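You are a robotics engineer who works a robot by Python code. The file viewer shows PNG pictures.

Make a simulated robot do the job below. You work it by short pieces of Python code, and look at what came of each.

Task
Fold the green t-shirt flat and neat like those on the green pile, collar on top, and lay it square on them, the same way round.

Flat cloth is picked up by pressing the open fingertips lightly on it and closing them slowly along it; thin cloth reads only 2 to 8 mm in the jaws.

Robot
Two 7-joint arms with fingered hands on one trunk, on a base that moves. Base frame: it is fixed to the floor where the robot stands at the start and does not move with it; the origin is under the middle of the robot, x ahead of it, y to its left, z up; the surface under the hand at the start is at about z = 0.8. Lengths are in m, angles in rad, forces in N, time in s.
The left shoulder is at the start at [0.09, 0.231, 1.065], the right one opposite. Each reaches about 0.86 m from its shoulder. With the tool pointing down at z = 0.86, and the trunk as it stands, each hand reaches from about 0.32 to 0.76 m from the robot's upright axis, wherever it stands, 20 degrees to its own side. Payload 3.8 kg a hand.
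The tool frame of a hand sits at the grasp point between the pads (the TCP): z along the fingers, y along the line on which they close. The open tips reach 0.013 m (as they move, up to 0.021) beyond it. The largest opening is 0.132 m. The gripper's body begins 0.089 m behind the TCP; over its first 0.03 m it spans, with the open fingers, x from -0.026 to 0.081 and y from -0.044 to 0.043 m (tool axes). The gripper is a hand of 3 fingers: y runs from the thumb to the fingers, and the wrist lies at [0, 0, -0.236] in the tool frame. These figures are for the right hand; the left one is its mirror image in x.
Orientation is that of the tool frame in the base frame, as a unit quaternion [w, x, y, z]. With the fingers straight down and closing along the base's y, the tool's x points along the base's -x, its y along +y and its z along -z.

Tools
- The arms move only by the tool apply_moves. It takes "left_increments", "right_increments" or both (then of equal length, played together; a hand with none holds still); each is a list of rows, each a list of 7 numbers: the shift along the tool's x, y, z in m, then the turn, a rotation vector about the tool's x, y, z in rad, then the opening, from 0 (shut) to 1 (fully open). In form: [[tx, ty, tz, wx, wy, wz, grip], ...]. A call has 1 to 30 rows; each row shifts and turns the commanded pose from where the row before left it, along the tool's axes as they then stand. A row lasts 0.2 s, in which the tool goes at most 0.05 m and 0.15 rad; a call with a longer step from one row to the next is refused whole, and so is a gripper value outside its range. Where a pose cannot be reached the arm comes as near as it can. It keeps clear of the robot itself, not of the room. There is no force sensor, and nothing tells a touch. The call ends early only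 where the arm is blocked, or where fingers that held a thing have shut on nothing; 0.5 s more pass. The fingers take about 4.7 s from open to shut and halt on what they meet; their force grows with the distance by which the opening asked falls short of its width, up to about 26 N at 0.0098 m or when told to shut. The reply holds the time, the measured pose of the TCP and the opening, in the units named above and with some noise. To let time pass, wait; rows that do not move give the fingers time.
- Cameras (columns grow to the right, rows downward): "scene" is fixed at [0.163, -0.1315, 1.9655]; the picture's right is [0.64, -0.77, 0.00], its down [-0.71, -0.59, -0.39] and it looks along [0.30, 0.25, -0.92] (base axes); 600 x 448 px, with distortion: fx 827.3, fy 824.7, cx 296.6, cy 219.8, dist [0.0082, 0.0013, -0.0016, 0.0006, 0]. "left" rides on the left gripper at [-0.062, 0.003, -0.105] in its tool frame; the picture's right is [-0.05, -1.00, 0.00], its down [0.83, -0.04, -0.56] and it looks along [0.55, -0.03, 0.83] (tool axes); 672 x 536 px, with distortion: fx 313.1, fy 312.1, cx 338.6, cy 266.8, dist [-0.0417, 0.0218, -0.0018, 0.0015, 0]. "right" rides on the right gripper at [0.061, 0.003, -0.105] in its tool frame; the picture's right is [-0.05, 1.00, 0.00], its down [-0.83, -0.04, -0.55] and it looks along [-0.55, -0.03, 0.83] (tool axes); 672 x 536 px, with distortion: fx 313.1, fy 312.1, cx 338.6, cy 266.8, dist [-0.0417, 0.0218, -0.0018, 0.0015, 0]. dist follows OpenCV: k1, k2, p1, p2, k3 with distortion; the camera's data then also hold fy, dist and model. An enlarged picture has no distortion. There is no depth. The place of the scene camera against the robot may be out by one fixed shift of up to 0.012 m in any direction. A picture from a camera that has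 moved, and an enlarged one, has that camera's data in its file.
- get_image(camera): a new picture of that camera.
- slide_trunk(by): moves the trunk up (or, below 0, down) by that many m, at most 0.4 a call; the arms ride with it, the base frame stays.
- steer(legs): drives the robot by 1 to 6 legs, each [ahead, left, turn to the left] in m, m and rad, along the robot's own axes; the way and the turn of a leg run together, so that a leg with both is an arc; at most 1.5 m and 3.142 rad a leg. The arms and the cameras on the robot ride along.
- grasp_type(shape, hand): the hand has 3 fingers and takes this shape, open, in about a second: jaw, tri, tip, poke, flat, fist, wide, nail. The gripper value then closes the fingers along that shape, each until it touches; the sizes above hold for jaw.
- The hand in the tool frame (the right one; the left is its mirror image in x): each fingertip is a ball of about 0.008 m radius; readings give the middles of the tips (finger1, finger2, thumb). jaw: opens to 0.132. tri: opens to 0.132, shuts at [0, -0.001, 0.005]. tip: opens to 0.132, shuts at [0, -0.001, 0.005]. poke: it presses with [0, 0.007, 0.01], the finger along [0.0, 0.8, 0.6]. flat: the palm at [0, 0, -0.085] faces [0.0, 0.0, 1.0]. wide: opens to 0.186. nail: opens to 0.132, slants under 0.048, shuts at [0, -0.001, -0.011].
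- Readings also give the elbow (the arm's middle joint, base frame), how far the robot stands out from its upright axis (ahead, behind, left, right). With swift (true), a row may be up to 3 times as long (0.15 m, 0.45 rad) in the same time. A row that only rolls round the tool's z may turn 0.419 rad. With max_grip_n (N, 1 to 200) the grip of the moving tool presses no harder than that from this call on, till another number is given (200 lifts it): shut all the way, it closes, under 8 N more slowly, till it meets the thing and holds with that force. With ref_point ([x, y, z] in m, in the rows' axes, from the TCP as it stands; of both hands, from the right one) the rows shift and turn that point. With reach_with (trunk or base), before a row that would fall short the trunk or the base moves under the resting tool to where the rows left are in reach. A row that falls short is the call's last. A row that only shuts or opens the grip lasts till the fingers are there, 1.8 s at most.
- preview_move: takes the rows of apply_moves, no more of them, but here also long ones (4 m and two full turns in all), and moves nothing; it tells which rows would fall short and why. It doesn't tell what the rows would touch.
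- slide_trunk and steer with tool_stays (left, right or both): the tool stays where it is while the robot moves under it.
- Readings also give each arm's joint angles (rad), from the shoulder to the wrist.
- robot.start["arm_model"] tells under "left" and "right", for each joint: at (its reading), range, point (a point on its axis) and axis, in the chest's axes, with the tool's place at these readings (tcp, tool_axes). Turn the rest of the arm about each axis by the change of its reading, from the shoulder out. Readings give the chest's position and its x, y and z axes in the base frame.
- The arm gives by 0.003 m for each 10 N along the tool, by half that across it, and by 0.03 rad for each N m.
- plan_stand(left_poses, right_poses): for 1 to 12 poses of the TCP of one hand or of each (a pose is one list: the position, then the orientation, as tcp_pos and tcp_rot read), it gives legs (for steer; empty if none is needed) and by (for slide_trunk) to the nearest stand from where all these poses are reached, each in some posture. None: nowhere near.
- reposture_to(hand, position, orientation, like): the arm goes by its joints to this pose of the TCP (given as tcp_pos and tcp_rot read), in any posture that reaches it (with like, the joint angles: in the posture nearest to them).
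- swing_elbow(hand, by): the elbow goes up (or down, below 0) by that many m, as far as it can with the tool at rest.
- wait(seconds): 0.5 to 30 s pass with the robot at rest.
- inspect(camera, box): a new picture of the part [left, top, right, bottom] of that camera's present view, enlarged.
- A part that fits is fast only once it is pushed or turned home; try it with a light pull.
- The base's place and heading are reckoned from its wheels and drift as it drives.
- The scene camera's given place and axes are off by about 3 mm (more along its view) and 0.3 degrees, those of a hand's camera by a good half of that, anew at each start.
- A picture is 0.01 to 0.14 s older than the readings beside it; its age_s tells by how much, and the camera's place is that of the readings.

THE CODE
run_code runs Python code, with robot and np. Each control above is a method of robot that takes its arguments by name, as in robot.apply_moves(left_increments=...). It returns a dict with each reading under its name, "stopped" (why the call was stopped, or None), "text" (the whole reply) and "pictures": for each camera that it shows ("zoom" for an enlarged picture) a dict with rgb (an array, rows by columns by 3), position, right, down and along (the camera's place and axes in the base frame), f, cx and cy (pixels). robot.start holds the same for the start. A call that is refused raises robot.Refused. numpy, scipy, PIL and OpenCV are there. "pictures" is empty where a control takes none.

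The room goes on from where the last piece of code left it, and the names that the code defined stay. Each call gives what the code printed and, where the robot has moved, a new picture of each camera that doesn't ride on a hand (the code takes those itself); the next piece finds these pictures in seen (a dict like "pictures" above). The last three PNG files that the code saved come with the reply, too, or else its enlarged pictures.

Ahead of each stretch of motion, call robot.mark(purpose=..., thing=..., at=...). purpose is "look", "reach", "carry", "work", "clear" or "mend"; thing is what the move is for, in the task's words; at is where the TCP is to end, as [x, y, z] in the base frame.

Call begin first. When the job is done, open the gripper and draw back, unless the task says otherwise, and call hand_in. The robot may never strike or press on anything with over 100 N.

Request:
begin()

```text
The code runs in /workdir/runs/start0.
clock: 0.0
left_tcp_pos: [0.4929, 0.354, 1.0609]
left_tcp_rot: [0.001, 0.003, 1.0, 0.001]
left_opening: 0.1319
left_shape: jaw
left_fingertips: [[-0.011, 0.0744, 0.0048], [0.0118, 0.0748, 0.0054], [0.0003, -0.0749, 0.0036]]
left_joint angles: [2.7, 1.555, -1.777, 1.573, -1.129, 1.838, -1.014]
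left_elbow: [0.239, 0.4821, 1.206]
right_tcp_pos: [0.4262, -0.0988, 1.046]
right_tcp_rot: [-0.002, -0.001, 1.0, 0.003]
right_opening: 0.1319
right_shape: jaw
right_fingertips: [[0.0122, 0.0737, 0.0044], [-0.0121, 0.0736, 0.0048], [0.0006, -0.0752, 0.0036]]
right_joint angles: [2.581, 1.122, -1.433, 1.845, 2.159, -1.689, -0.262]
right_elbow: [0.328, -0.3779, 1.2288]
trunk travel left (down, up): [-0.348, 0.134]
robot x, y, heading: [0.0021, 0.0018, -0.001]
stands out: [0.58, 0.28, 0.56, 0.44]
chest position: [0.0473, 0.0002, 1.0467]
chest axes: [[0.8723, 0.0, -0.4889], [0.0, 1.0, 0.0], [0.4889, 0.0, 0.8723]]
at 0 s; pictures: scene
```

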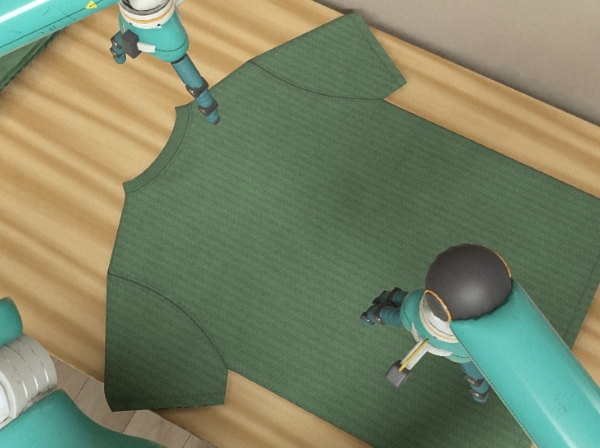

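```python
from PIL import Image
import cv2, json
print({k:v for k,v in robot.start.items() if k not in('pictures','text')})
P={}
for c in ['scene','left','right']:
    r=robot.get_image(camera=c)
    P[c]=r['pictures'][c]
    Image.fromarray(P[c]['rgb']).save(f'{c}.png')
    print({k:v for k,v in P[c].items() if k!='rgb'})
```

```text
{'stopped': None, 'clock': 0.0, 'left_tcp_pos': [0.4929, 0.354, 1.0609], 'left_tcp_rot': [0.001, 0.003, 1.0, 0.001], 'left_opening': 0.1319, 'left_shape': 'jaw', 'left_fingertips': [[-0.011, 0.0744, 0.0048], [0.0118, 0.0748, 0.0054], [0.0003, -0.0749, 0.0036]], 'left_joint angles': [2.7, 1.555, -1.777, 1.573, -1.129, 1.838, -1.014], 'left_elbow': [0.239, 0.4821, 1.206], 'right_tcp_pos': [0.4262, -0.0988, 1.046], 'right_tcp_rot': [-0.002, -0.001, 1.0, 0.003], 'right_opening': 0.1319, 'right_shape': 'jaw', 'right_fingertips': [[0.0122, 0.0737, 0.0044], [-0.0121, 0.0736, 0.0048], [0.0006, -0.0752, 0.0036]], 'right_joint angles': [2.581, 1.122, -1.433, 1.845, 2.159, -1.689, -0.262], 'right_elbow': [0.328, -0.3779, 1.2288], 'trunk travel left (down, up)': [-0.348, 0.134], 'robot x, y, heading': [0.0021, 0.0018, -0.001], 'stands out': [0.58, 0.28, 0.56, 0.44], 'chest position': [0.0473, 0.0002, 1.0467], 'chest axes': [[0.8723, 0.0, -0.4889], [0.0, 1.0, 0.0], [0.4889, 0.0, 0.8723]], 'arm_model': {'left': {'at': [2.69915, 1.55456, -1.77587, 1.57202, -1.1294, 1.8387, -1.01316], 'range': [[-1.15192, 2.96706], [-0.40143, 2.56563], [-2.56563, 2.56563], [0.03491, 2.51327], [-2.86234, 2.86234], [-2.00713, 2.00713], [-3.00197, 3.00197]], 'point': [[0.02, 0.1739, 0.0], [0.0287, 0.2314, 0.0371], [0.0416, 0.3112, 0.0902], [0.0889, 0.4822, 0.2328], [0.1483, 0.4576, 0.309], [0.2661, 0.3535, 0.4364], [0.2931, 0.3536, 0.3885]], 'axis': [[0.0, -0.9553, -0.2955],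 [-0.9037, -0.1265, 0.409], [-0.1331, -0.825, -0.5493], [0.8019, 0.2361, -0.5489], [-0.5823, 0.5145, -0.6294], [0.4636, 0.8462, 0.2628], [-0.4899, -0.0024, 0.8718]], 'slides': [False, False, False, False, False, False, False], 'tcp': [0.3819, 0.354, 0.2304], 'tool_axes': [[-0.8718, 0.0044, -0.4899], [0.0027, 1.0, 0.0042], [0.4899, 0.0024, -0.8718]]}, 'right': {'at': [2.58047, 1.12277, -1.43361, 1.84534, 2.15915, -1.68913, -0.26145], 'range': [[-1.15192, 2.96706], [-0.40143, 2.56563], [-2.56563, 2.56563], [0.03491, 2.51327], [-2.86234, 2.86234], [-2.00713, 2.00713], [-3.00197, 3.00197]], 'point': [[0.02, -0.1739, 0.0], [0.0309, -0.2318, 0.036], [0.0659, -0.2831, 0.1101], [0.1556, -0.3776, 0.2967], [0.1835, -0.2946, 0.3444], [0.2164, -0.1006, 0.3915], [0.243, -0.1002, 0.3434]], 'axis': [[0.0, -0.9553, 0.2955], [0.8467, -0.1573, -0.5084], [0.362, -0.5301, 0.7668], [-0.892, 0.0418, 0.45], [0.1624, 0.9589, 0.2327], [0.8459, -0.2567, 0.4675], [0.4853, 0.0069, -0.8743]], 'slides': [False, False, False, False, False, False, False], 'tcp': [0.3311, -0.0989, 0.1848], 'tool_axes': [[-0.8743, -0.0018, -0.4853], [-0.0049, 1.0, 0.0051], [0.4853, 0.0069, -0.8743]]}}}
{'position': array([ 0.163 , -0.1315,  1.9655]), 'right': array([ 0.64  , -0.7684,  0.    ]), 'down': array([-0.7079, -0.5896, -0.389 ]), 'along': array([ 0.2989,  0.249 , -0.9212]), 'f': 827.3, 'cx': 296.6, 'cy': 219.8, 'fy': 824.7, 'dist': array([ 0.0082,  0.0013, -0.0016,  0.0006,  0.    ]), 'model': 'radial', 'age_s': 0.12}
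{'position': array([0.5548, 0.3564, 1.1663]), 'right': array([ 0.0457, -0.999 , -0.0021]), 'down': array([-0.8317, -0.0393,  0.5539]), 'along': array([-0.5533, -0.0235, -0.8326]), 'f': 313.1, 'cx': 338.6, 'cy': 266.8, 'fy': 312.1, 'dist': array([-0.0417,  0.0218, -0.0018,  0.0015,  0.    ]), 'model': 'radial', 'age_s': 0.125}
{'position': array([ 0.3655, -0.0965,  1.151 ]), 'right': array([0.052 , 0.9986, 0.0065]), 'down': array([ 0.8327, -0.0469,  0.5517]), 'along': array([ 0.5513, -0.0233, -0.834 ]), 'f': 313.1, 'cx': 338.6, 'cy': 266.8, 'fy': 312.1, 'dist': array([-0.0417,  0.0218, -0.0018,  0.0015,  0.    ]), 'model': 'radial', 'age_s': 0.119}
at 0 s; pictures: scene.png, left.png, right.png
```

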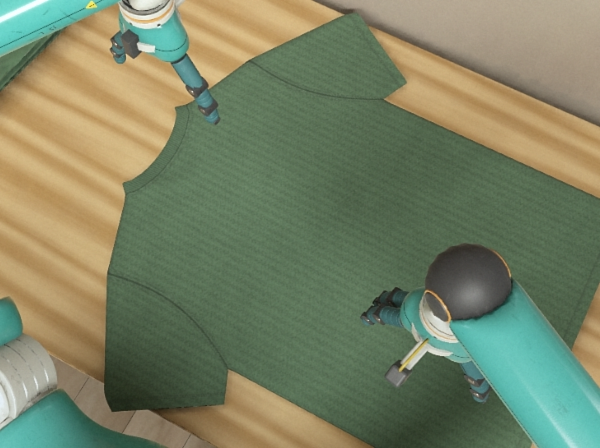

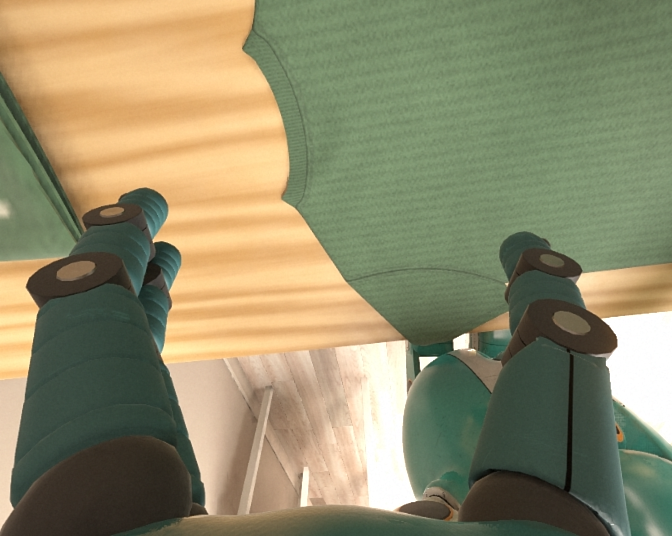

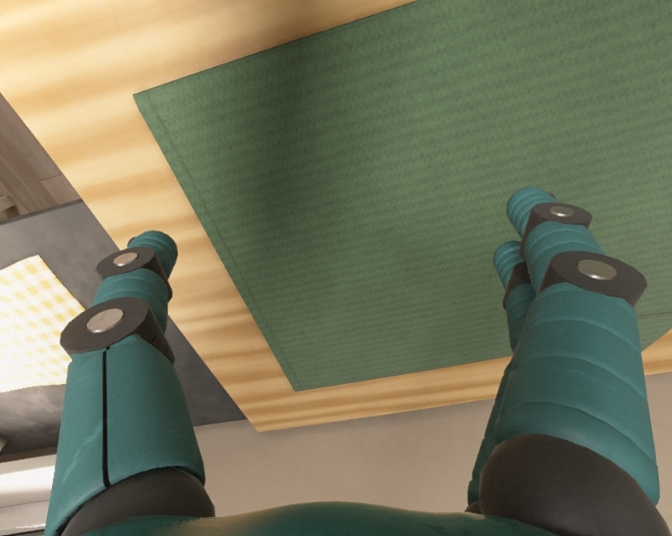

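```python
from scipy.spatial.transform import Rotation as Rot
def Kd(p):
    K=np.array([[p['f'],0,p['cx']],[0,p.get('fy',p['f']),p['cy']],[0,0,1.]])
    d=np.array(p.get('dist',np.zeros(5)),float) if p.get('dist') is not None else np.zeros(5)
    return K,d
def Rm(p): return np.array([p['right'],p['down'],p['along']],float)
def ray(p,uv):
    K,d=Kd(p); n=cv2.undistortPoints(np.array([[uv]],float),K,d)[0,0]
    v=Rm(p).T@np.array([n[0],n[1],1.]); return np.array(p['position'],float),v/np.linalg.norm(v)
def bp(p,uv,z):
    o,v=ray(p,uv); return o+v*(z-o[2])/v[2]
def proj(p,X):
    X=np.atleast_2d(np.array(X,float)); K,d=Kd(p)
    c=(X-np.array(p['position']))@Rm(p).T
    x=c[:,0]/c[:,2];y=c[:,1]/c[:,2];r2=x*x+y*y
    k=1+d[0]*r2+d[1]*r2**2+d[4]*r2**3
    xd=x*k+2*d[2]*x*y+d[3]*(r2+2*x*x); yd=y*k+d[2]*(r2+2*y*y)+2*d[3]*x*y
    uv=np.stack([K[0,0]*xd+K[0,2],K[1,1]*yd+K[1,2]],1)
    uv[(c[:,2]<=0.01)|(r2>3)]=-1e4
    return uv
def tri(obs):
    A=np.zeros((3,3));b=np.zeros(3)
    for p,uv in obs:
        o,v=ray(p,uv);M=np.eye(3)-np.outer(v,v);A+=M;b+=M@o
    X=np.linalg.solve(A,b)
    return X,[np.round(proj(p,X)[0]-uv,1) for p,uv in obs]
def ortho(p,z,xr=(0.1,1.1),yr=(-0.6,1.0),s=700,grid=0.1):
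    W=int((yr[1]-yr[0])*s);H=int((xr[1]-xr[0])*s)
    cc,rr=np.meshgrid(np.arange(W),np.arange(H))
    X=np.stack([xr[1]-rr/s,yr[1]-cc/s,np.full(cc.shape,z)],-1).reshape(-1,3)
    uv=proj(p,X).reshape(H,W,2).astype(np.float32)
    im=cv2.remap(p['rgb'],uv[...,0],uv[...,1],cv2.INTER_CUBIC)
    if grid:
        im=im.copy(); ov=im.copy()
        for x in np.arange(np.ceil(xr[0]/grid-1e-6)*grid,xr[1],grid):
            r=int(round((xr[1]-x)*s));cv2.line(ov,(0,r),(W,r),(255,255,255),1);cv2.putText(im,f'{x:.2f}',(2,r-2),0,0.4,(255,0,0),1);cv2.putText(ov,f'{x:.2f}',(2,r-2),0,0.4,(255,0,0),1)
        for y in np.arange(np.ceil(yr[0]/grid-1e-6)*grid,yr[1],grid):
            c=int(round((yr[1]-y)*s));cv2.line(ov,(c,0),(c,H),(255,255,255),1);cv2.putText(im,f'{y:.2f}',(c+2,12),0,0.4,(255,0,0),1);cv2.putText(ov,f'{y:.2f}',(c+2,12),0,0.4,(255,0,0),1)
        im=cv2.addWeighted(im,0.7,ov,0.3,0)
    return im
def save(n,im): Image.fromarray(im).save(n)
print(tri([(P['scene'],(176,108)),(P['left'],(243,49))]))
print(tri([(P['scene'],(123,184)),(P['left'],(282,199))]))
print(tri([(P['scene'],(108,272)),(P['left'],(347,281))]))
for c in P: save(f'o_{c}.png',ortho(P[c],0.8))
```

```text
(array([0.55965973, 0.44556249, 0.82552027]), [array([1.1, 0.1]), array([-1.5,  1.2])])
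(array([0.41262891, 0.42042175, 0.81419167]), [array([1.7, 0.6]), array([-2.1,  1.1])])
(array([0.29585725, 0.33621795, 0.81472135]), [array([2. , 0.5]), array([-1.9,  1.1])])
at 0 s; pictures: o_scene.png, o_left.png, o_right.png
```

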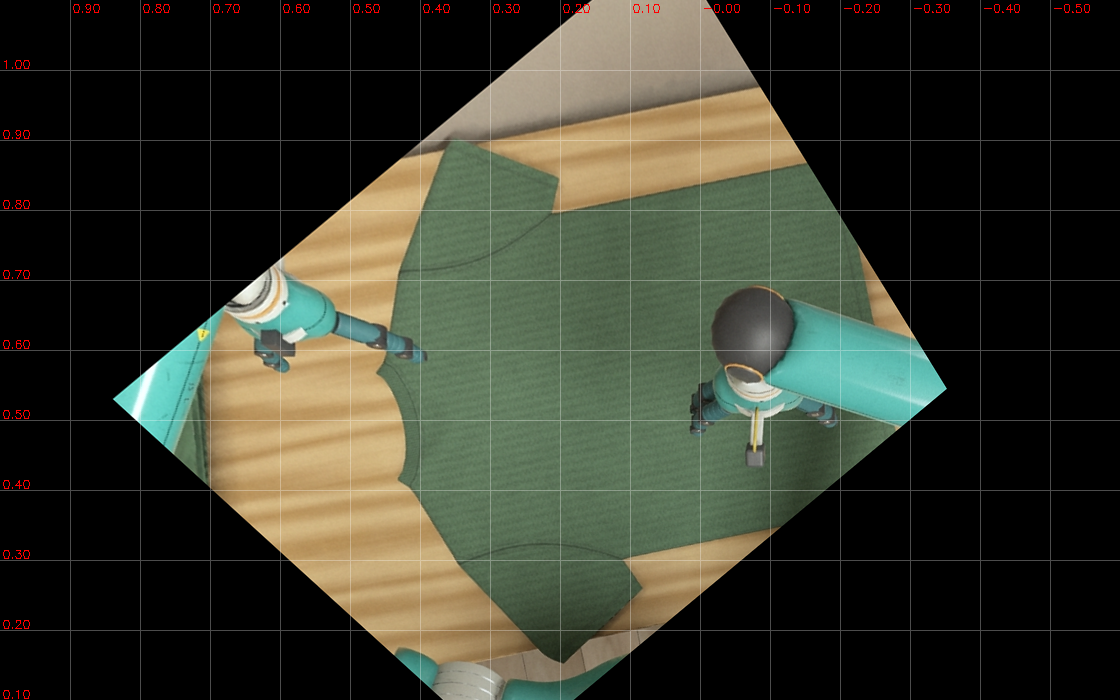

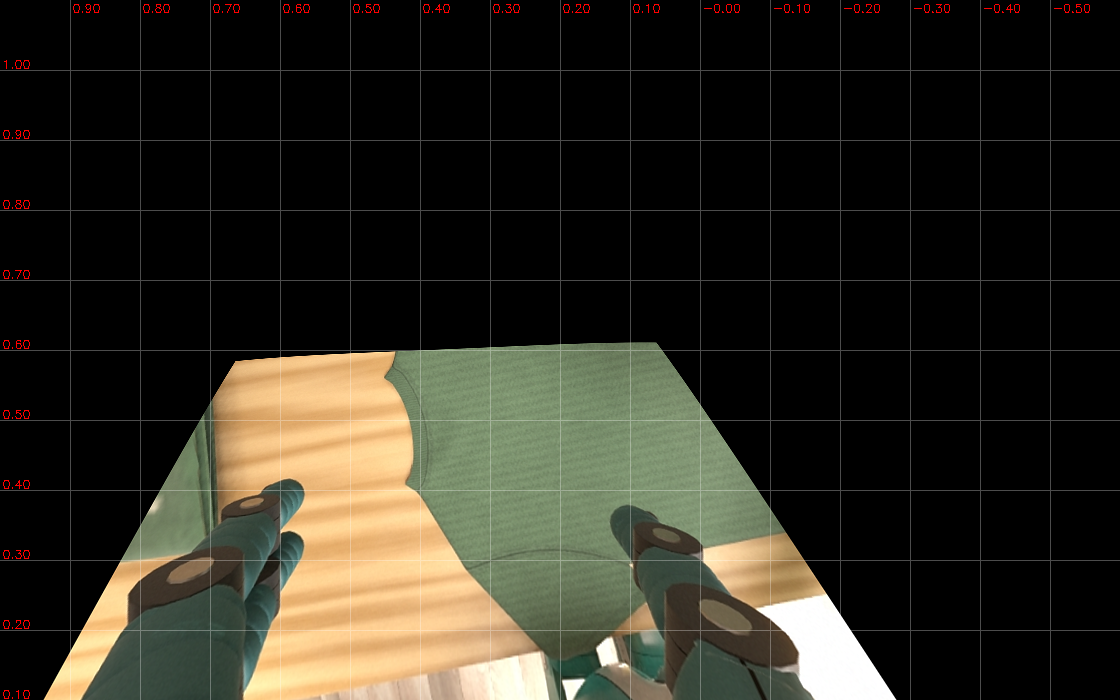

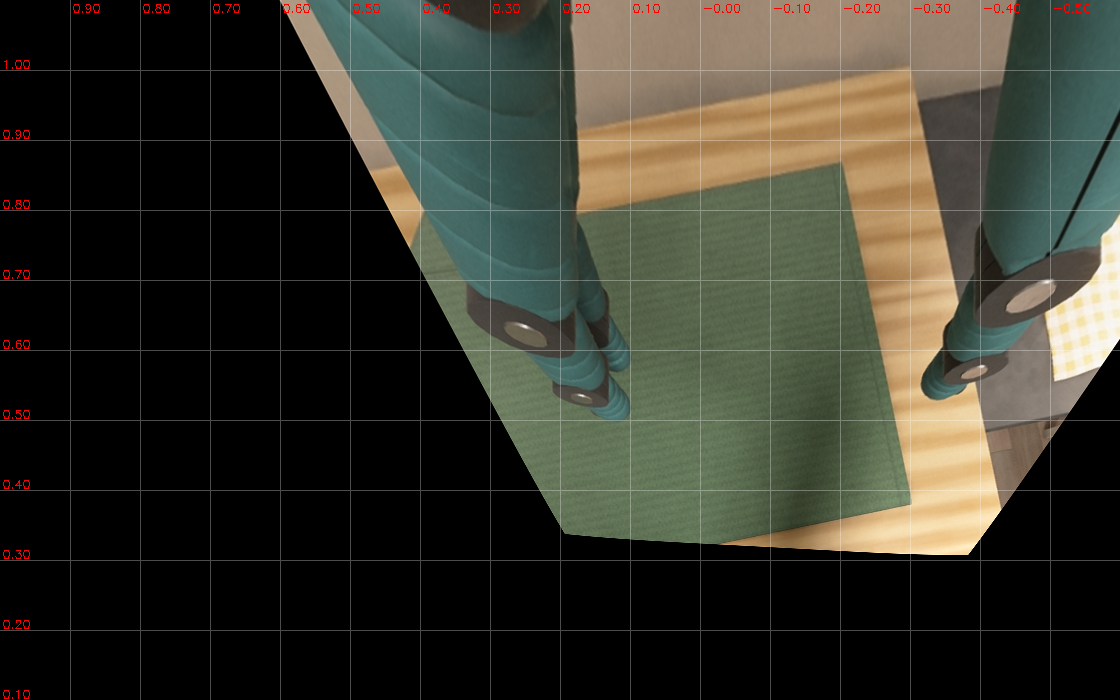

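```python
z1=robot.inspect(camera='left',box=[180,0,400,230])['pictures']['zoom']
z2=robot.inspect(camera='left',box=[0,50,200,290])['pictures']['zoom']
z3=robot.inspect(camera='scene',box=[0,0,130,110])['pictures']['zoom']
print({k:v for k,v in z1.items() if k!='rgb'},z1['rgb'].shape)
```

```text
{'position': array([0.5548, 0.3564, 1.1663]), 'right': array([ 0.0457, -0.999 , -0.0021]), 'down': array([-0.8317, -0.0393,  0.5539]), 'along': array([-0.5533, -0.0235, -0.8326]), 'f': 715.8, 'cx': 450.2, 'cy': 622.0, 'age_s': 0.125} (538, 672, 3)
at 0 s; pictures: 005_zoom.png, 006_zoom.png, 007_zoom.png
```

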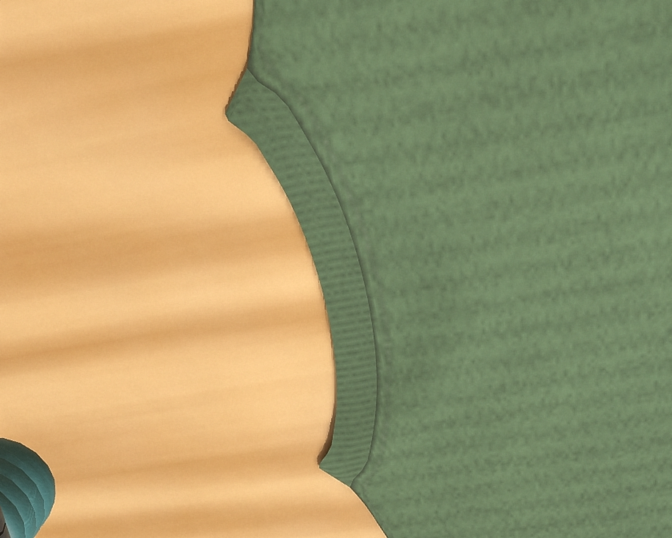

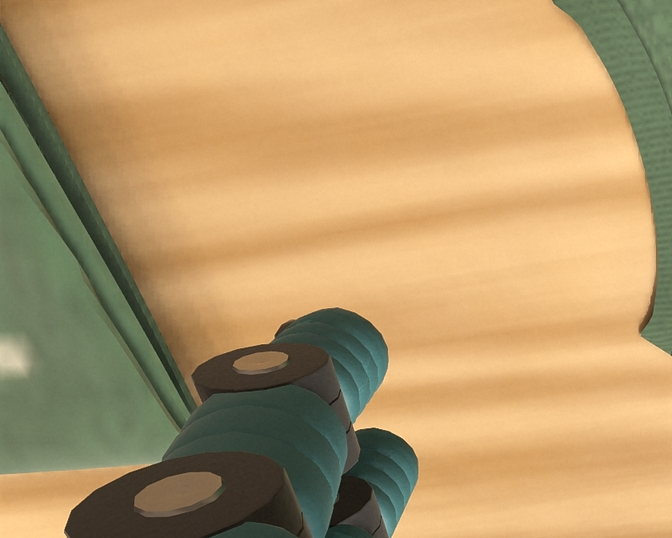

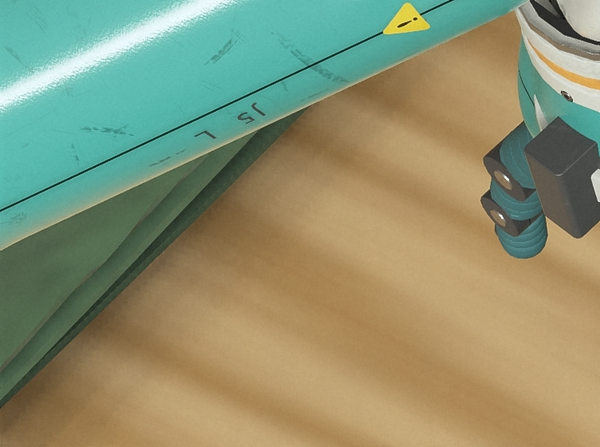

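```python
from scipy.spatial.transform import Slerp
def q2R(q): return Rot.from_quat([q[1],q[2],q[3],q[0]])
def R2q(R):
    q=R.as_quat(); return [float(q[3]),float(q[0]),float(q[1]),float(q[2])]
S=dict(robot.start)
CMD={h:[np.array(S[h+'_tcp_pos']),q2R(S[h+'_tcp_rot']),1.0] for h in('left','right')}
def sync(r=None,hands=('left','right')):
    r=r or S
    for h in hands:
        CMD[h][0]=np.array(r[h+'_tcp_pos']);CMD[h][1]=q2R(r[h+'_tcp_rot'])
def Rax(z,y):
    z=np.array(z,float);z/=np.linalg.norm(z);y=np.array(y,float);y-=z*(y@z);y/=np.linalg.norm(y)
    return Rot.from_matrix(np.stack([np.cross(y,z),y,z],1))
def seg(a,b,n,ease=False):
    sl=Slerp([0,1],Rot.concatenate([a[1],b[1]]));out=[]
    for i in range(1,n+1):
        t=i/n
        if ease: t=0.5*t+0.5*(0.5-0.5*np.cos(np.pi*t))
        out.append([np.array(a[0])+(np.array(b[0])-np.array(a[0]))*t,sl(t),a[2]+(b[2]-a[2])*t])
    return out
def nrows(a,b,v=0.035,w=0.11):
    return int(max(1,np.ceil(np.linalg.norm(np.array(b[0])-a[0])/v),np.ceil((a[1].inv()*b[1]).magnitude()/w)))
def rows(start,poses):
    p,R=start[0],start[1];out=[]
    for q,Q,g in poses:
        out.append([*map(float,R.inv().apply(np.array(q)-p)),*map(float,(R.inv()*Q).as_rotvec()),float(np.clip(g,0,1))]);p,R=np.array(q),Q
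    return out
def show(r):
    print('t',r['clock'],'stopped',r['stopped'])
    for h in('left','right'):
        e=np.array(r[h+'_tcp_pos'])-CMD[h][0]; a=(CMD[h][1].inv()*q2R(r[h+'_tcp_rot'])).as_rotvec()
        print(h,r[h+'_tcp_pos'],'err',np.round(e,4),np.round(a,3),'open',r[h+'_opening'],'q',r[h+'_joint angles'],'elb',r[h+'_elbow'])
def play(L=None,R=None,**kw):
    global S
    n=len(L if L is not None else R)
    k=int(np.ceil(n/30)); m=int(np.ceil(n/k))
    for i in range(0,n,m):
        a={}
        if L is not None:a['left_increments']=rows(CMD['left'],L[i:i+m])
        if R is not None:a['right_increments']=rows(CMD['right'],R[i:i+m])
        r=robot.apply_moves(**a,**kw);S=r
        if L is not None:CMD['left']=list(L[i:i+m][-1])
        if R is not None:CMD['right']=list(R[i:i+m][-1])
        if r['stopped']: print(r['text']);break
    show(r);return r
def prev(L=None,R=None):
    a={}
    if L is not None:a['left_increments']=rows(CMD['left'],L)
    if R is not None:a['right_increments']=rows(CMD['right'],R)
    r=robot.preview_move(**a);print(r['text']);return r
def snap(*cams):
    out={}
    for c in cams: out[c]=robot.get_image(camera=c)['pictures'][c]
    return out
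t=np.radians(30)
look=[np.array([0.55,0.62,1.14]),Rax([0,np.sin(t),-np.cos(t)],[0,1,0]),1.0]
r=prev(L=seg(CMD['left'],look,10,True))
```

```text
every row is in reach
left fingertips at the last pose, as now bent (base frame): [[0.562, 0.687, 1.173], [0.538, 0.687, 1.173], [0.55, 0.557, 1.099]]
at 0 s; pictures: scene
```

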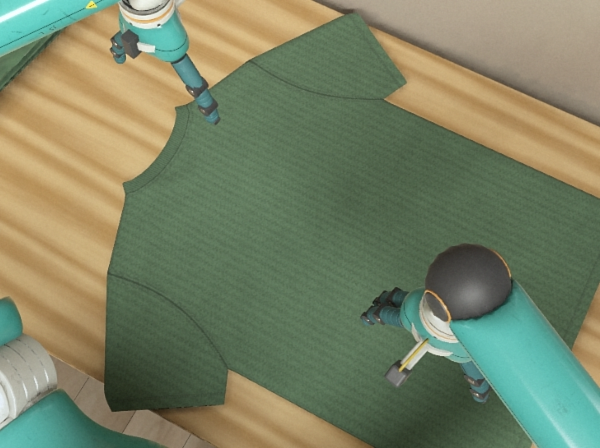

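```python
robot.mark(purpose='look',thing='green pile',at=look[0].tolist())
r=play(L=seg(CMD['left'],look,10,True))
P1=snap('left','scene')
save('l1.png',P1['left']['rgb'])
save('o1.png',ortho(P1['left'],0.84,xr=(0.0,1.0),yr=(0.3,1.5),s=800))
```

```text
t 2.5 stopped None
left [0.5497, 0.6202, 1.1399] err [-0.0003  0.0002 -0.0001] [0.004 0.001 0.002] open 0.1319 q [2.667, 1.346, -1.909, 0.703, -1.789, 1.847, -1.894] elb [0.2861, 0.4369, 1.221]
right [0.4262, -0.0988, 1.046] err [0. 0. 0.] [0. 0. 0.] open 0.1319 q [2.58, 1.122, -1.435, 1.847, 2.159, -1.688, -0.262] elb [0.328, -0.378, 1.23]
at 2 s; pictures: scene, l1.png, o1.png
```

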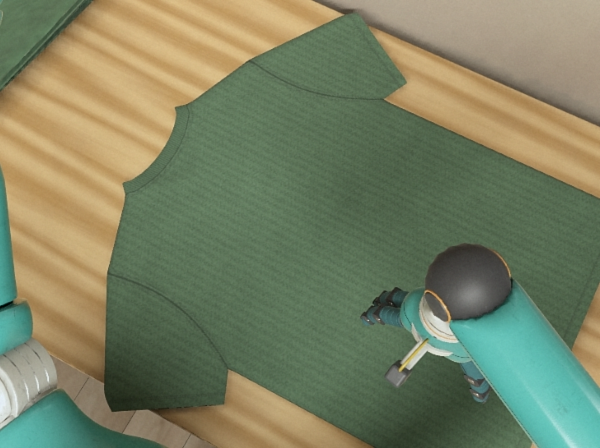

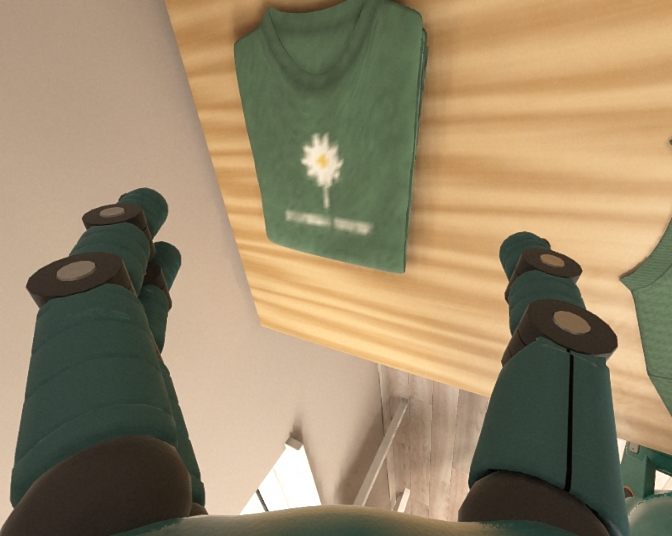

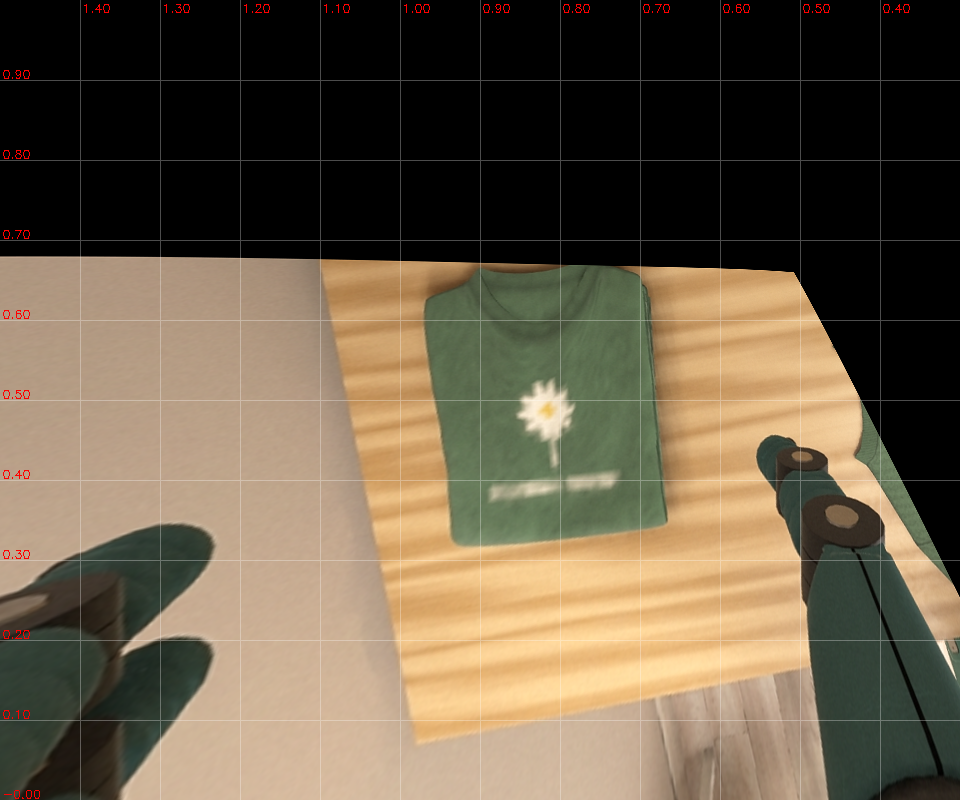

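```python
zp=robot.inspect(camera='left',box=[200,0,470,290])['pictures']['zoom']
zs=robot.inspect(camera='scene',box=[0,0,130,110])['pictures']['zoom']
zc=robot.inspect(camera='left',box=[560,110,672,400])['pictures']['zoom']
```

```text
at 2 s; pictures: 014_zoom.png, 015_zoom.png, 016_zoom.png
```

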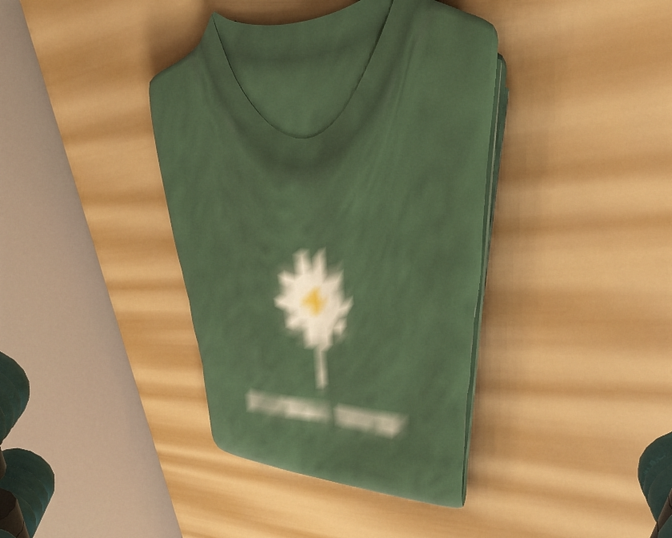

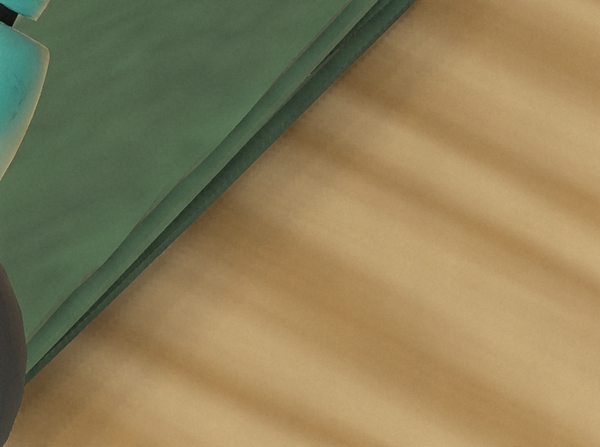

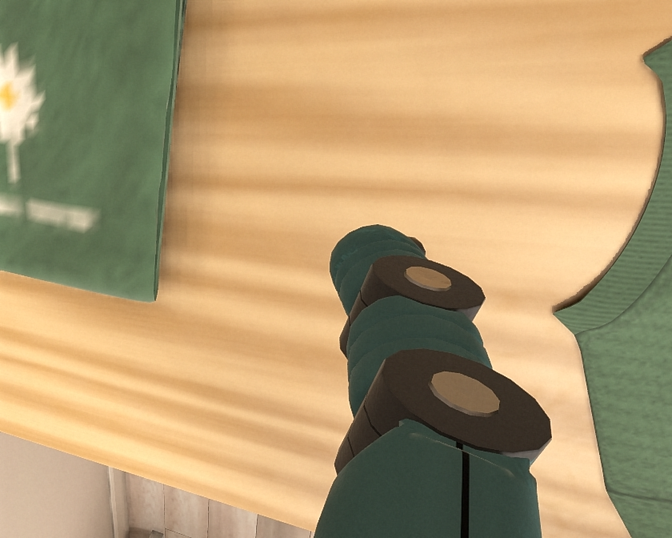

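```python
print('collar near tip',tri([(z1,(319,465)),(zc,(553,311))]))
print('collar far tip',tri([(z1,(225,113)),(zc,(642,57))]))
print('collar near base',tri([(z1,(351,486)),(zc,(577,335))]))
print('near shoulder',tri([(P['left'],(347,281)),(zc,(607,491))]))
print('text end',tri([(z2,(24,357)),(zp,(404,426))]))
# wood texture plane sweep between the two left views
def sweep(pa,pb,xr,yr,zs_):
    out=[]
    for z in zs_:
        a=cv2.cvtColor(ortho(pa,z,xr,yr,1000,0),cv2.COLOR_RGB2GRAY).astype(float);b=cv2.cvtColor(ortho(pb,z,xr,yr,1000,0),cv2.COLOR_RGB2GRAY).astype(float)
        a=cv2.GaussianBlur(a,(0,0),1.5)-cv2.GaussianBlur(a,(0,0),10);b=cv2.GaussianBlur(b,(0,0),1.5)-cv2.GaussianBlur(b,(0,0),10)
        out.append(np.corrcoef(a.ravel(),b.ravel())[0,1])
    return out
zz=np.arange(0.78,0.83,0.002)
o=sweep(P['left'],P1['left'],(0.44,0.58),(0.38,0.48),zz);print(zz[np.argmax(o)],max(o))
o=sweep(P['right'],P['scene'],(0.7,0.9),(-0.15,0.1),zz);print(zz[np.argmax(o)],max(o))
save('o1.png',np.hstack([ortho(zp,0.84,xr=(0.25,0.75),yr=(0.6,1.05),s=1200,grid=0.05),ortho(P1['scene'],0.84,xr=(0.25,0.75),yr=(0.6,1.05),s=1200,grid=0.05)]))
```

```text
collar near tip (array([0.41209074, 0.42002103, 0.8045044 ]), [array([ 0.2, -2.2]), array([-1. ,  1.5])])
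collar far tip (array([0.56275684, 0.45040724, 0.80385383]), [array([ 0.2, -2.9]), array([-1.7,  1.8])])
collar near base (array([0.40194984, 0.40312921, 0.80739282]), [array([ 0.1, -1.6]), array([-0.8,  1.1])])
near shoulder (array([0.29009464, 0.33298741, 0.80333159]), [array([ 0. , -0.3]), array([-0.3,  0.5])])
text end (array([0.40069878, 0.72687513, 0.84090283]), [array([-0. , -4.6]), array([-1. ,  2.6])])
0.802 0.6542358789554499
0.788 0.695982718461243
at 2 s; pictures: o1.png
```

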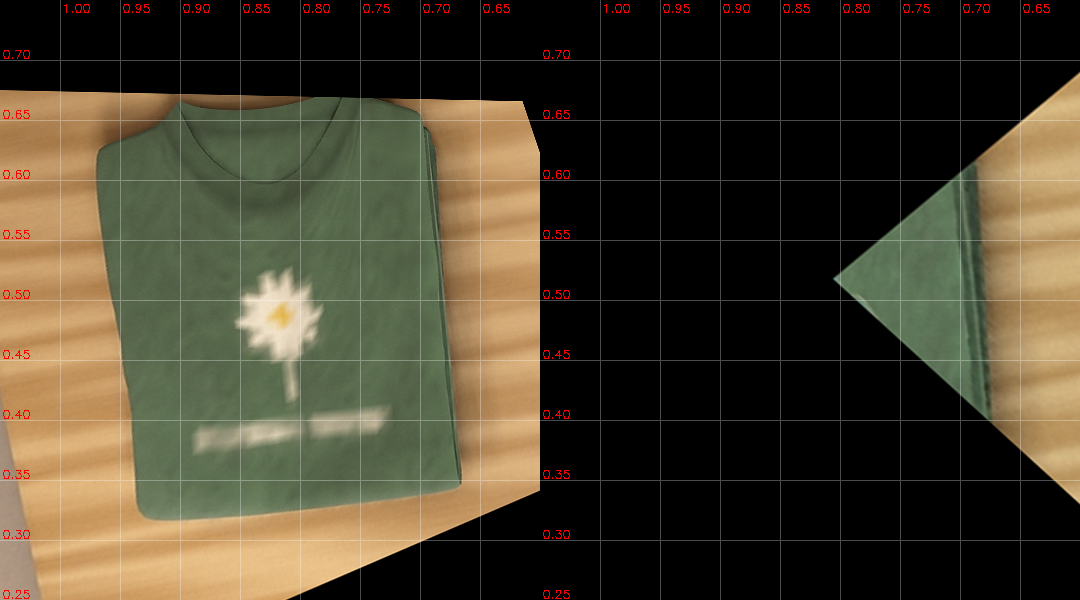

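```python
ZT=0.802
sc=P1['scene']
lm={'far_sl_top':(sc,(358,12)),'far_sl_bot':(sc,(407,82)),'far_pit':(sc,(384,99)),'far_sh':(sc,(249,61)),'col_far':(sc,(176,107)),'col_near':(sc,(123,184)),'near_sh':(sc,(108,272)),'near_pit':(sc,(228,369)),'near_sl_bot':(sc,(224,404)),'near_sl_edge':(sc,(105,395)),'far_side':(sc,(599,199)),'near_side':(sc,(378,447)),
 'hem_near':(P['right'],(133,95)),'hem_far':(P['right'],(295,391)),'tab_far_r':(P['right'],(258,432)),'tab_front1':(sc,(52,355)),'tab_front2':(sc,(218,447)),'tab_far1':(sc,(599,127)),'tab_far2':(sc,(314,0)),'tab_front_l':(P1['left'],(262,325))}
W={k:bp(p,uv,ZT) for k,(p,uv) in lm.items()}
d=W['far_pit']-W['hem_far'];print(np.degrees(np.arctan2(-d[0],d[1])))
d=W['near_pit']-W['hem_near'];print(np.degrees(np.arctan2(-d[0],d[1])))
d=W['far_pit']-W['far_side'];print(np.degrees(np.arctan2(-d[0],d[1])))
d=W['tab_front_l']-W['tab_front2'];print('table',np.degrees(np.arctan2(-d[0],d[1])))
TH=np.radians(10.7)
U=np.array([np.cos(TH),np.sin(TH),0]);V=np.array([-np.sin(TH),np.cos(TH),0]);Z=np.array([0,0,1.])
def T(u,v,z): return U*u+V*v+Z*z
def uv_(X): return np.round([X@U,X@V,X[2]],4)
for k in W: print(k,np.round(W[k],3),uv_(W[k]))
def tilt(a,ydir=None):
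    return Rax(U*np.sin(a)-Z*np.cos(a),V if ydir is None else ydir)
for a in (0,20,35,50):
    Rr=tilt(np.radians(a))
    r=robot.plan_stand(left_poses=[[*T(0.89,0.12,0.815),*R2q(Rr)]],right_poses=[[*T(0.80,-0.34,0.815),*R2q(Rr)]])
    print(a,r['text'])
```

```text
9.629036393506047
11.021616480778805
10.819083741106127
table 11.114803768528319
far_sl_top [0.904 0.349 0.802] [0.9531 0.1756 0.802 ]
far_sl_bot [0.846 0.201 0.802] [0.8682 0.0409 0.802 ]
far_pit [0.796 0.211 0.802] [0.821  0.0593 0.802 ]
far_sh [0.71  0.427 0.802] [0.7774 0.2881 0.802 ]
col_far [0.568 0.46  0.802] [0.6439 0.3468 0.802 ]
col_near [0.414 0.429 0.802] [0.4867 0.3448 0.802 ]
near_sh [0.296 0.344 0.802] [0.3548 0.2834 0.802 ]
near_pit [0.301 0.11  0.802] [0.3163 0.0524 0.802 ]
near_sl_bot [0.26  0.082 0.802] [0.2711 0.0319 0.802 ]
near_sl_edge [0.163 0.218 0.802] [0.2008 0.184  0.802 ]
far_side [ 0.865 -0.153  0.802] [ 0.8218 -0.3107  0.802 ]
near_side [ 0.352 -0.119  0.802] [ 0.3234 -0.1824  0.802 ]
hem_near [ 0.381 -0.299  0.802] [ 0.3186 -0.3648  0.802 ]
hem_far [ 0.865 -0.2    0.802] [ 0.8132 -0.3577  0.802 ]
tab_far_r [ 1.004 -0.297  0.802] [ 0.9312 -0.4785  0.802 ]
tab_front1 [0.155 0.317 0.802] [0.2114 0.2824 0.802 ]
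tab_front2 [0.211 0.049 0.802] [0.2169 0.0088 0.802 ]
tab_far1 [ 0.974 -0.085  0.802] [ 0.9411 -0.2647  0.802 ]
tab_far2 [0.875 0.423 0.802] [0.9386 0.2532 0.802 ]
tab_front_l [0.022 1.016 0.802] [0.2098 0.994  0.802 ]
0 legs: None
by: None
20 legs: None
by: None
35 legs: [[0.15, 0.0, 0.0]]
by: 0.1
50 legs: [[0.075, 0.0, 0.0]]
by: 0.0
at 2 s; pictures: scene
```

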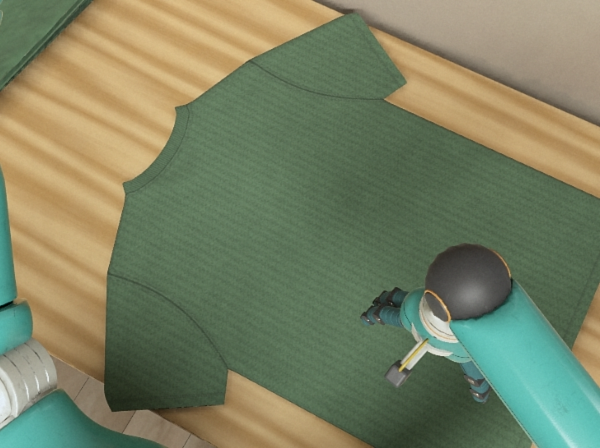

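```python
za=robot.inspect(camera='left',box=[520,380,672,536])['pictures']['zoom']
save('a.png',za['rgb'])
save('b.png',cv2.resize(P['left']['rgb'][290:536,340:672],None,fx=3,fy=3,interpolation=cv2.INTER_CUBIC))
save('c.png',cv2.resize(P1['scene']['rgb'][250:448,0:260],None,fx=3,fy=3,interpolation=cv2.INTER_CUBIC))
for u in (0.70,0.74,0.78,0.80,0.82,0.84,0.86,0.88,0.9):
  o=[]
  for a in (0,15,30,45):
    Rr=tilt(np.radians(a))
    r=robot.plan_stand(left_poses=[[*T(u,0.12,0.815),*R2q(Rr)]],right_poses=[[*T(u-0.06,-0.34,0.815),*R2q(Rr)]])
    o.append((a,r['legs'],r['by']))
  print(u,o)
```

```text
0.7 [(0, [[0.15, 0.0, 0.0]], 0.1), (15, [[0.075, 0.0, 0.0]], 0.0), (30, [], 0.0), (45, [], 0.0)]
0.74 [(0, [[0.15, 0.0, 0.0]], 0.1), (15, [[0.075, 0.0, 0.0]], 0.0), (30, [[0.075, 0.0, 0.0]], 0.0), (45, [], 0.0)]
0.78 [(0, [[0.15, 0.0, 0.0]], 0.1), (15, [[0.15, 0.0, 0.0]], 0.1), (30, [[0.075, 0.0, 0.0]], 0.0), (45, [], -0.1)]
0.8 [(0, None, None), (15, [[0.15, 0.0, 0.0]], 0.1), (30, [[0.075, 0.0, 0.0]], 0.0), (45, [[0.075, 0.0, 0.0]], 0.0)]
0.82 [(0, None, None), (15, [[0.15, 0.0, 0.0]], 0.1), (30, [[0.15, 0.0, 0.0]], 0.1), (45, [[0.075, 0.0, 0.0]], 0.0)]
0.84 [(0, None, None), (15, [[0.15, 0.0, 0.0]], 0.1), (30, [[0.15, 0.0, 0.0]], 0.1), (45, [[0.075, 0.0, 0.0]], 0.0)]
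0.86 [(0, None, None), (15, None, None), (30, [[0.15, 0.0, 0.0]], 0.1), (45, [[0.075, 0.0, 0.0]], 0.0)]
0.88 [(0, None, None), (15, None, None), (30, [[0.15, 0.0, 0.0]], 0.1), (45, [[0.075, 0.0, 0.0]], 0.0)]
0.9 [(0, None, None), (15, None, None), (30, None, None), (45, [[0.075, 0.0, 0.0]], 0.0)]
at 2 s; pictures: scene, a.png, b.png, c.png
```

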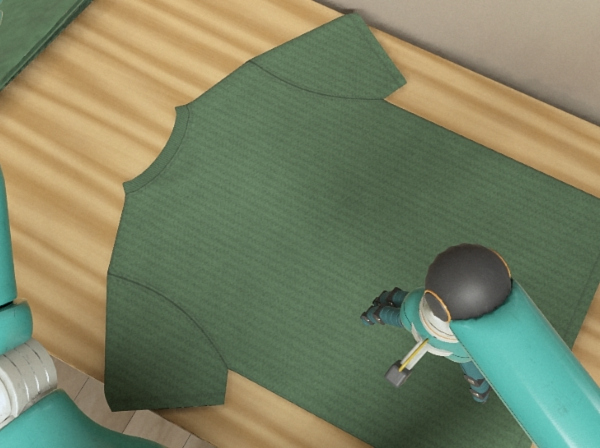

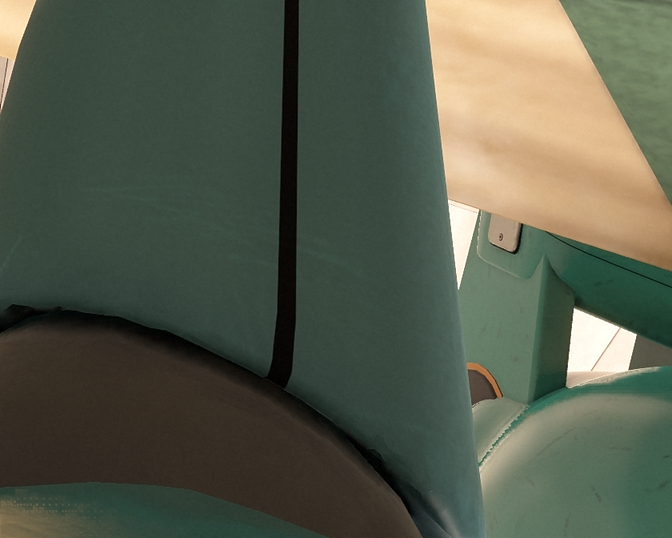

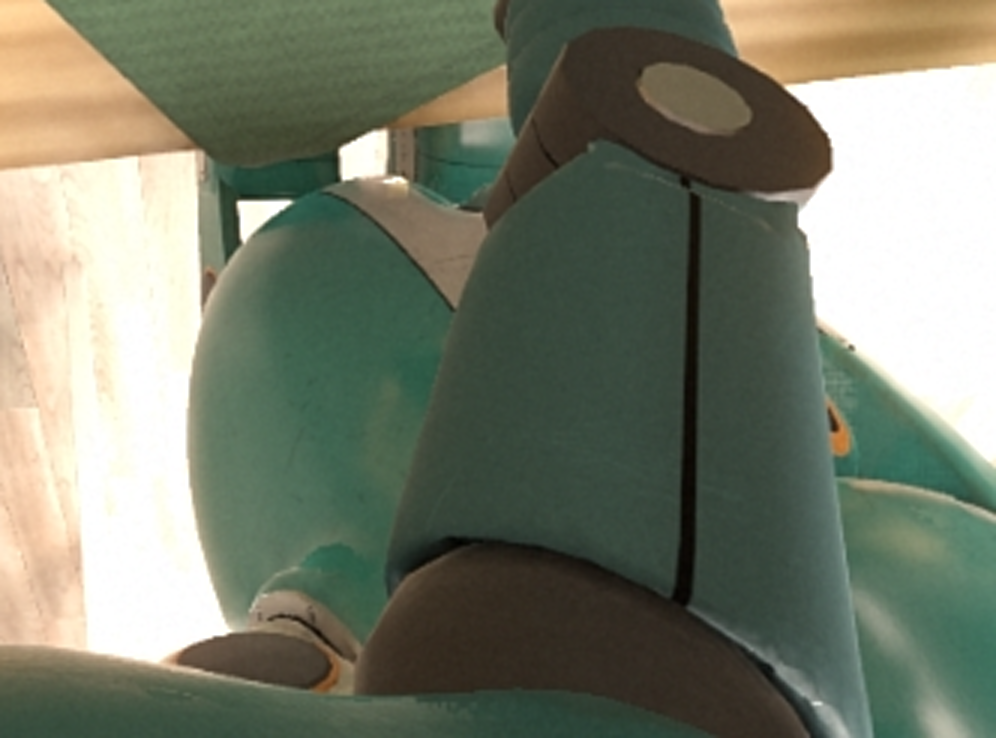

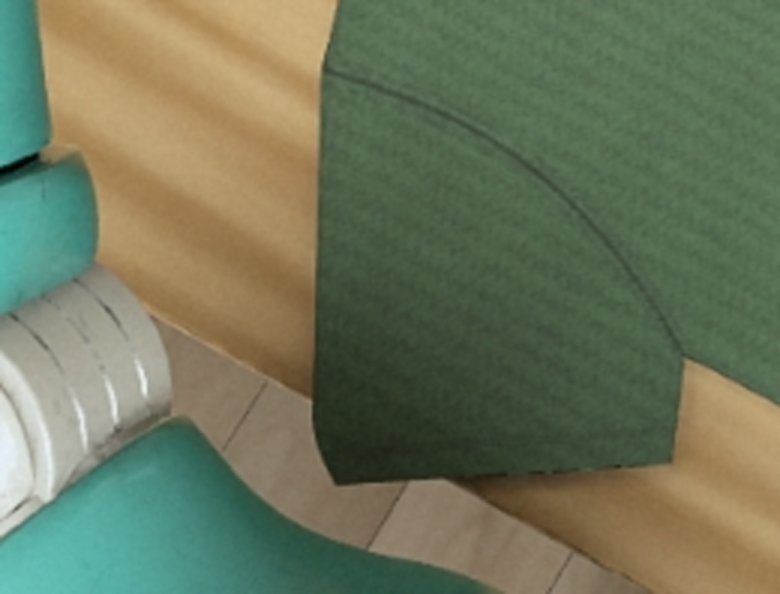

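```python
def base_now(): return np.array(S['robot x, y, heading'])
def stand_tf(u,v,h=None):
    h=TH if h is None else h
    b=base_now();p=T(u,v,0);Rd=Rot.from_euler('z',b[2]-h)
    return lambda P_:[Rd.apply(np.array(P_[0])-p)+np.array([b[0],b[1],0]),Rd*P_[1],P_[2]]
def legs_to(u,v,h=None):
    h=TH if h is None else h
    b=base_now();p=T(u,v,0);d=Rot.from_euler('z',-b[2]).apply(p-np.array([b[0],b[1],0]))
    return [float(d[0]),float(d[1]),float(h-b[2])]
def arc(g,e,z0,z1,h,a0,a1,n,grip=0.0):
    out=[]
    for i in range(1,n+1):
        t=i/n;ph=np.pi*t;s=0.5-0.5*np.cos(ph)
        p=np.array(g)+(np.array(e)-np.array(g))*s
        out.append([T(p[0],p[1],z0+(z1-z0)*s+h*np.sin(ph)),tilt(np.radians(a0+(a1-a0)*s)),grip])
    return out
for (su,sv) in [(-0.06,-0.09),(-0.04,-0.09),(-0.08,-0.09)]:
    f=stand_tf(su,sv)
    L=[[T(0.247,0.158,0.88),tilt(0),.4],[T(0.247,0.158,0.815),tilt(0),.4]]+arc((0.247,0.158),(0.61,0.158),0.815,0.83,0.12,0,-10,8)
    R=[[T(0.337,-0.32,0.88),tilt(0),.4],[T(0.337,-0.32,0.815),tilt(0),.4]]+arc((0.337,-0.32),(0.52,-0.32),0.815,0.83,0.06,0,-25,8)
    print(su,sv);prev([f(p) for p in L],[f(p) for p in R])
```

```text
-0.06 -0.09
left hand would fall short: row 1, 2, 3 (row 1: joint 1, 4 at its end (1 is at the shoulder); short by 0.033 m and 0.035 rad; another posture of the arm reaches the last pose; with reach_with the robot looks for a place from which the rows are in reach)
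left fingertips at the last pose, as now bent (base frame): [[0.683, 0.324, 0.823], [0.66, 0.324, 0.827], [0.672, 0.175, 0.826]]
right fingertips at the last pose, as now bent (base frame): [[0.569, -0.155, 0.83], [0.591, -0.155, 0.82], [0.58, -0.304, 0.826]]
-0.04 -0.09
left hand would fall short: row 1, 2, 3, 4 (row 1: joint 1, 4 at its end (1 is at the shoulder); short by 0.06 m and 0.07 rad; another posture of the arm reaches the last pose; with reach_with the robot looks for a place from which the rows are in reach)
left fingertips at the last pose, as now bent (base frame): [[0.663, 0.323, 0.823], [0.64, 0.323, 0.827], [0.652, 0.174, 0.826]]
right fingertips at the last pose, as now bent (base frame): [[0.549, -0.155, 0.83], [0.571, -0.155, 0.82], [0.56, -0.304, 0.826]]
-0.08 -0.09
left hand would fall short: row 2, 9, 10 (row 2: joint 1, 4 at its end (1 is at the shoulder); short by 0.065 m and 0.0 rad; no clear posture reaches the last pose from here; it does with the base 0.1 m ahead and 0.0 to the left; it does with the tool turned by [0.0, -0.262, 0.0] rad about the base axes; with reach_with the robot looks for a place from which the rows are in reach)
left fingertips at the last pose, as now bent (base frame): [[0.703, 0.324, 0.823], [0.68, 0.324, 0.827], [0.692, 0.175, 0.826]]
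right fingertips at the last pose, as now bent (base frame): [[0.589, -0.155, 0.83], [0.611, -0.155, 0.82], [0.6, -0.304, 0.826]]
at 2 s; pictures: scene
```

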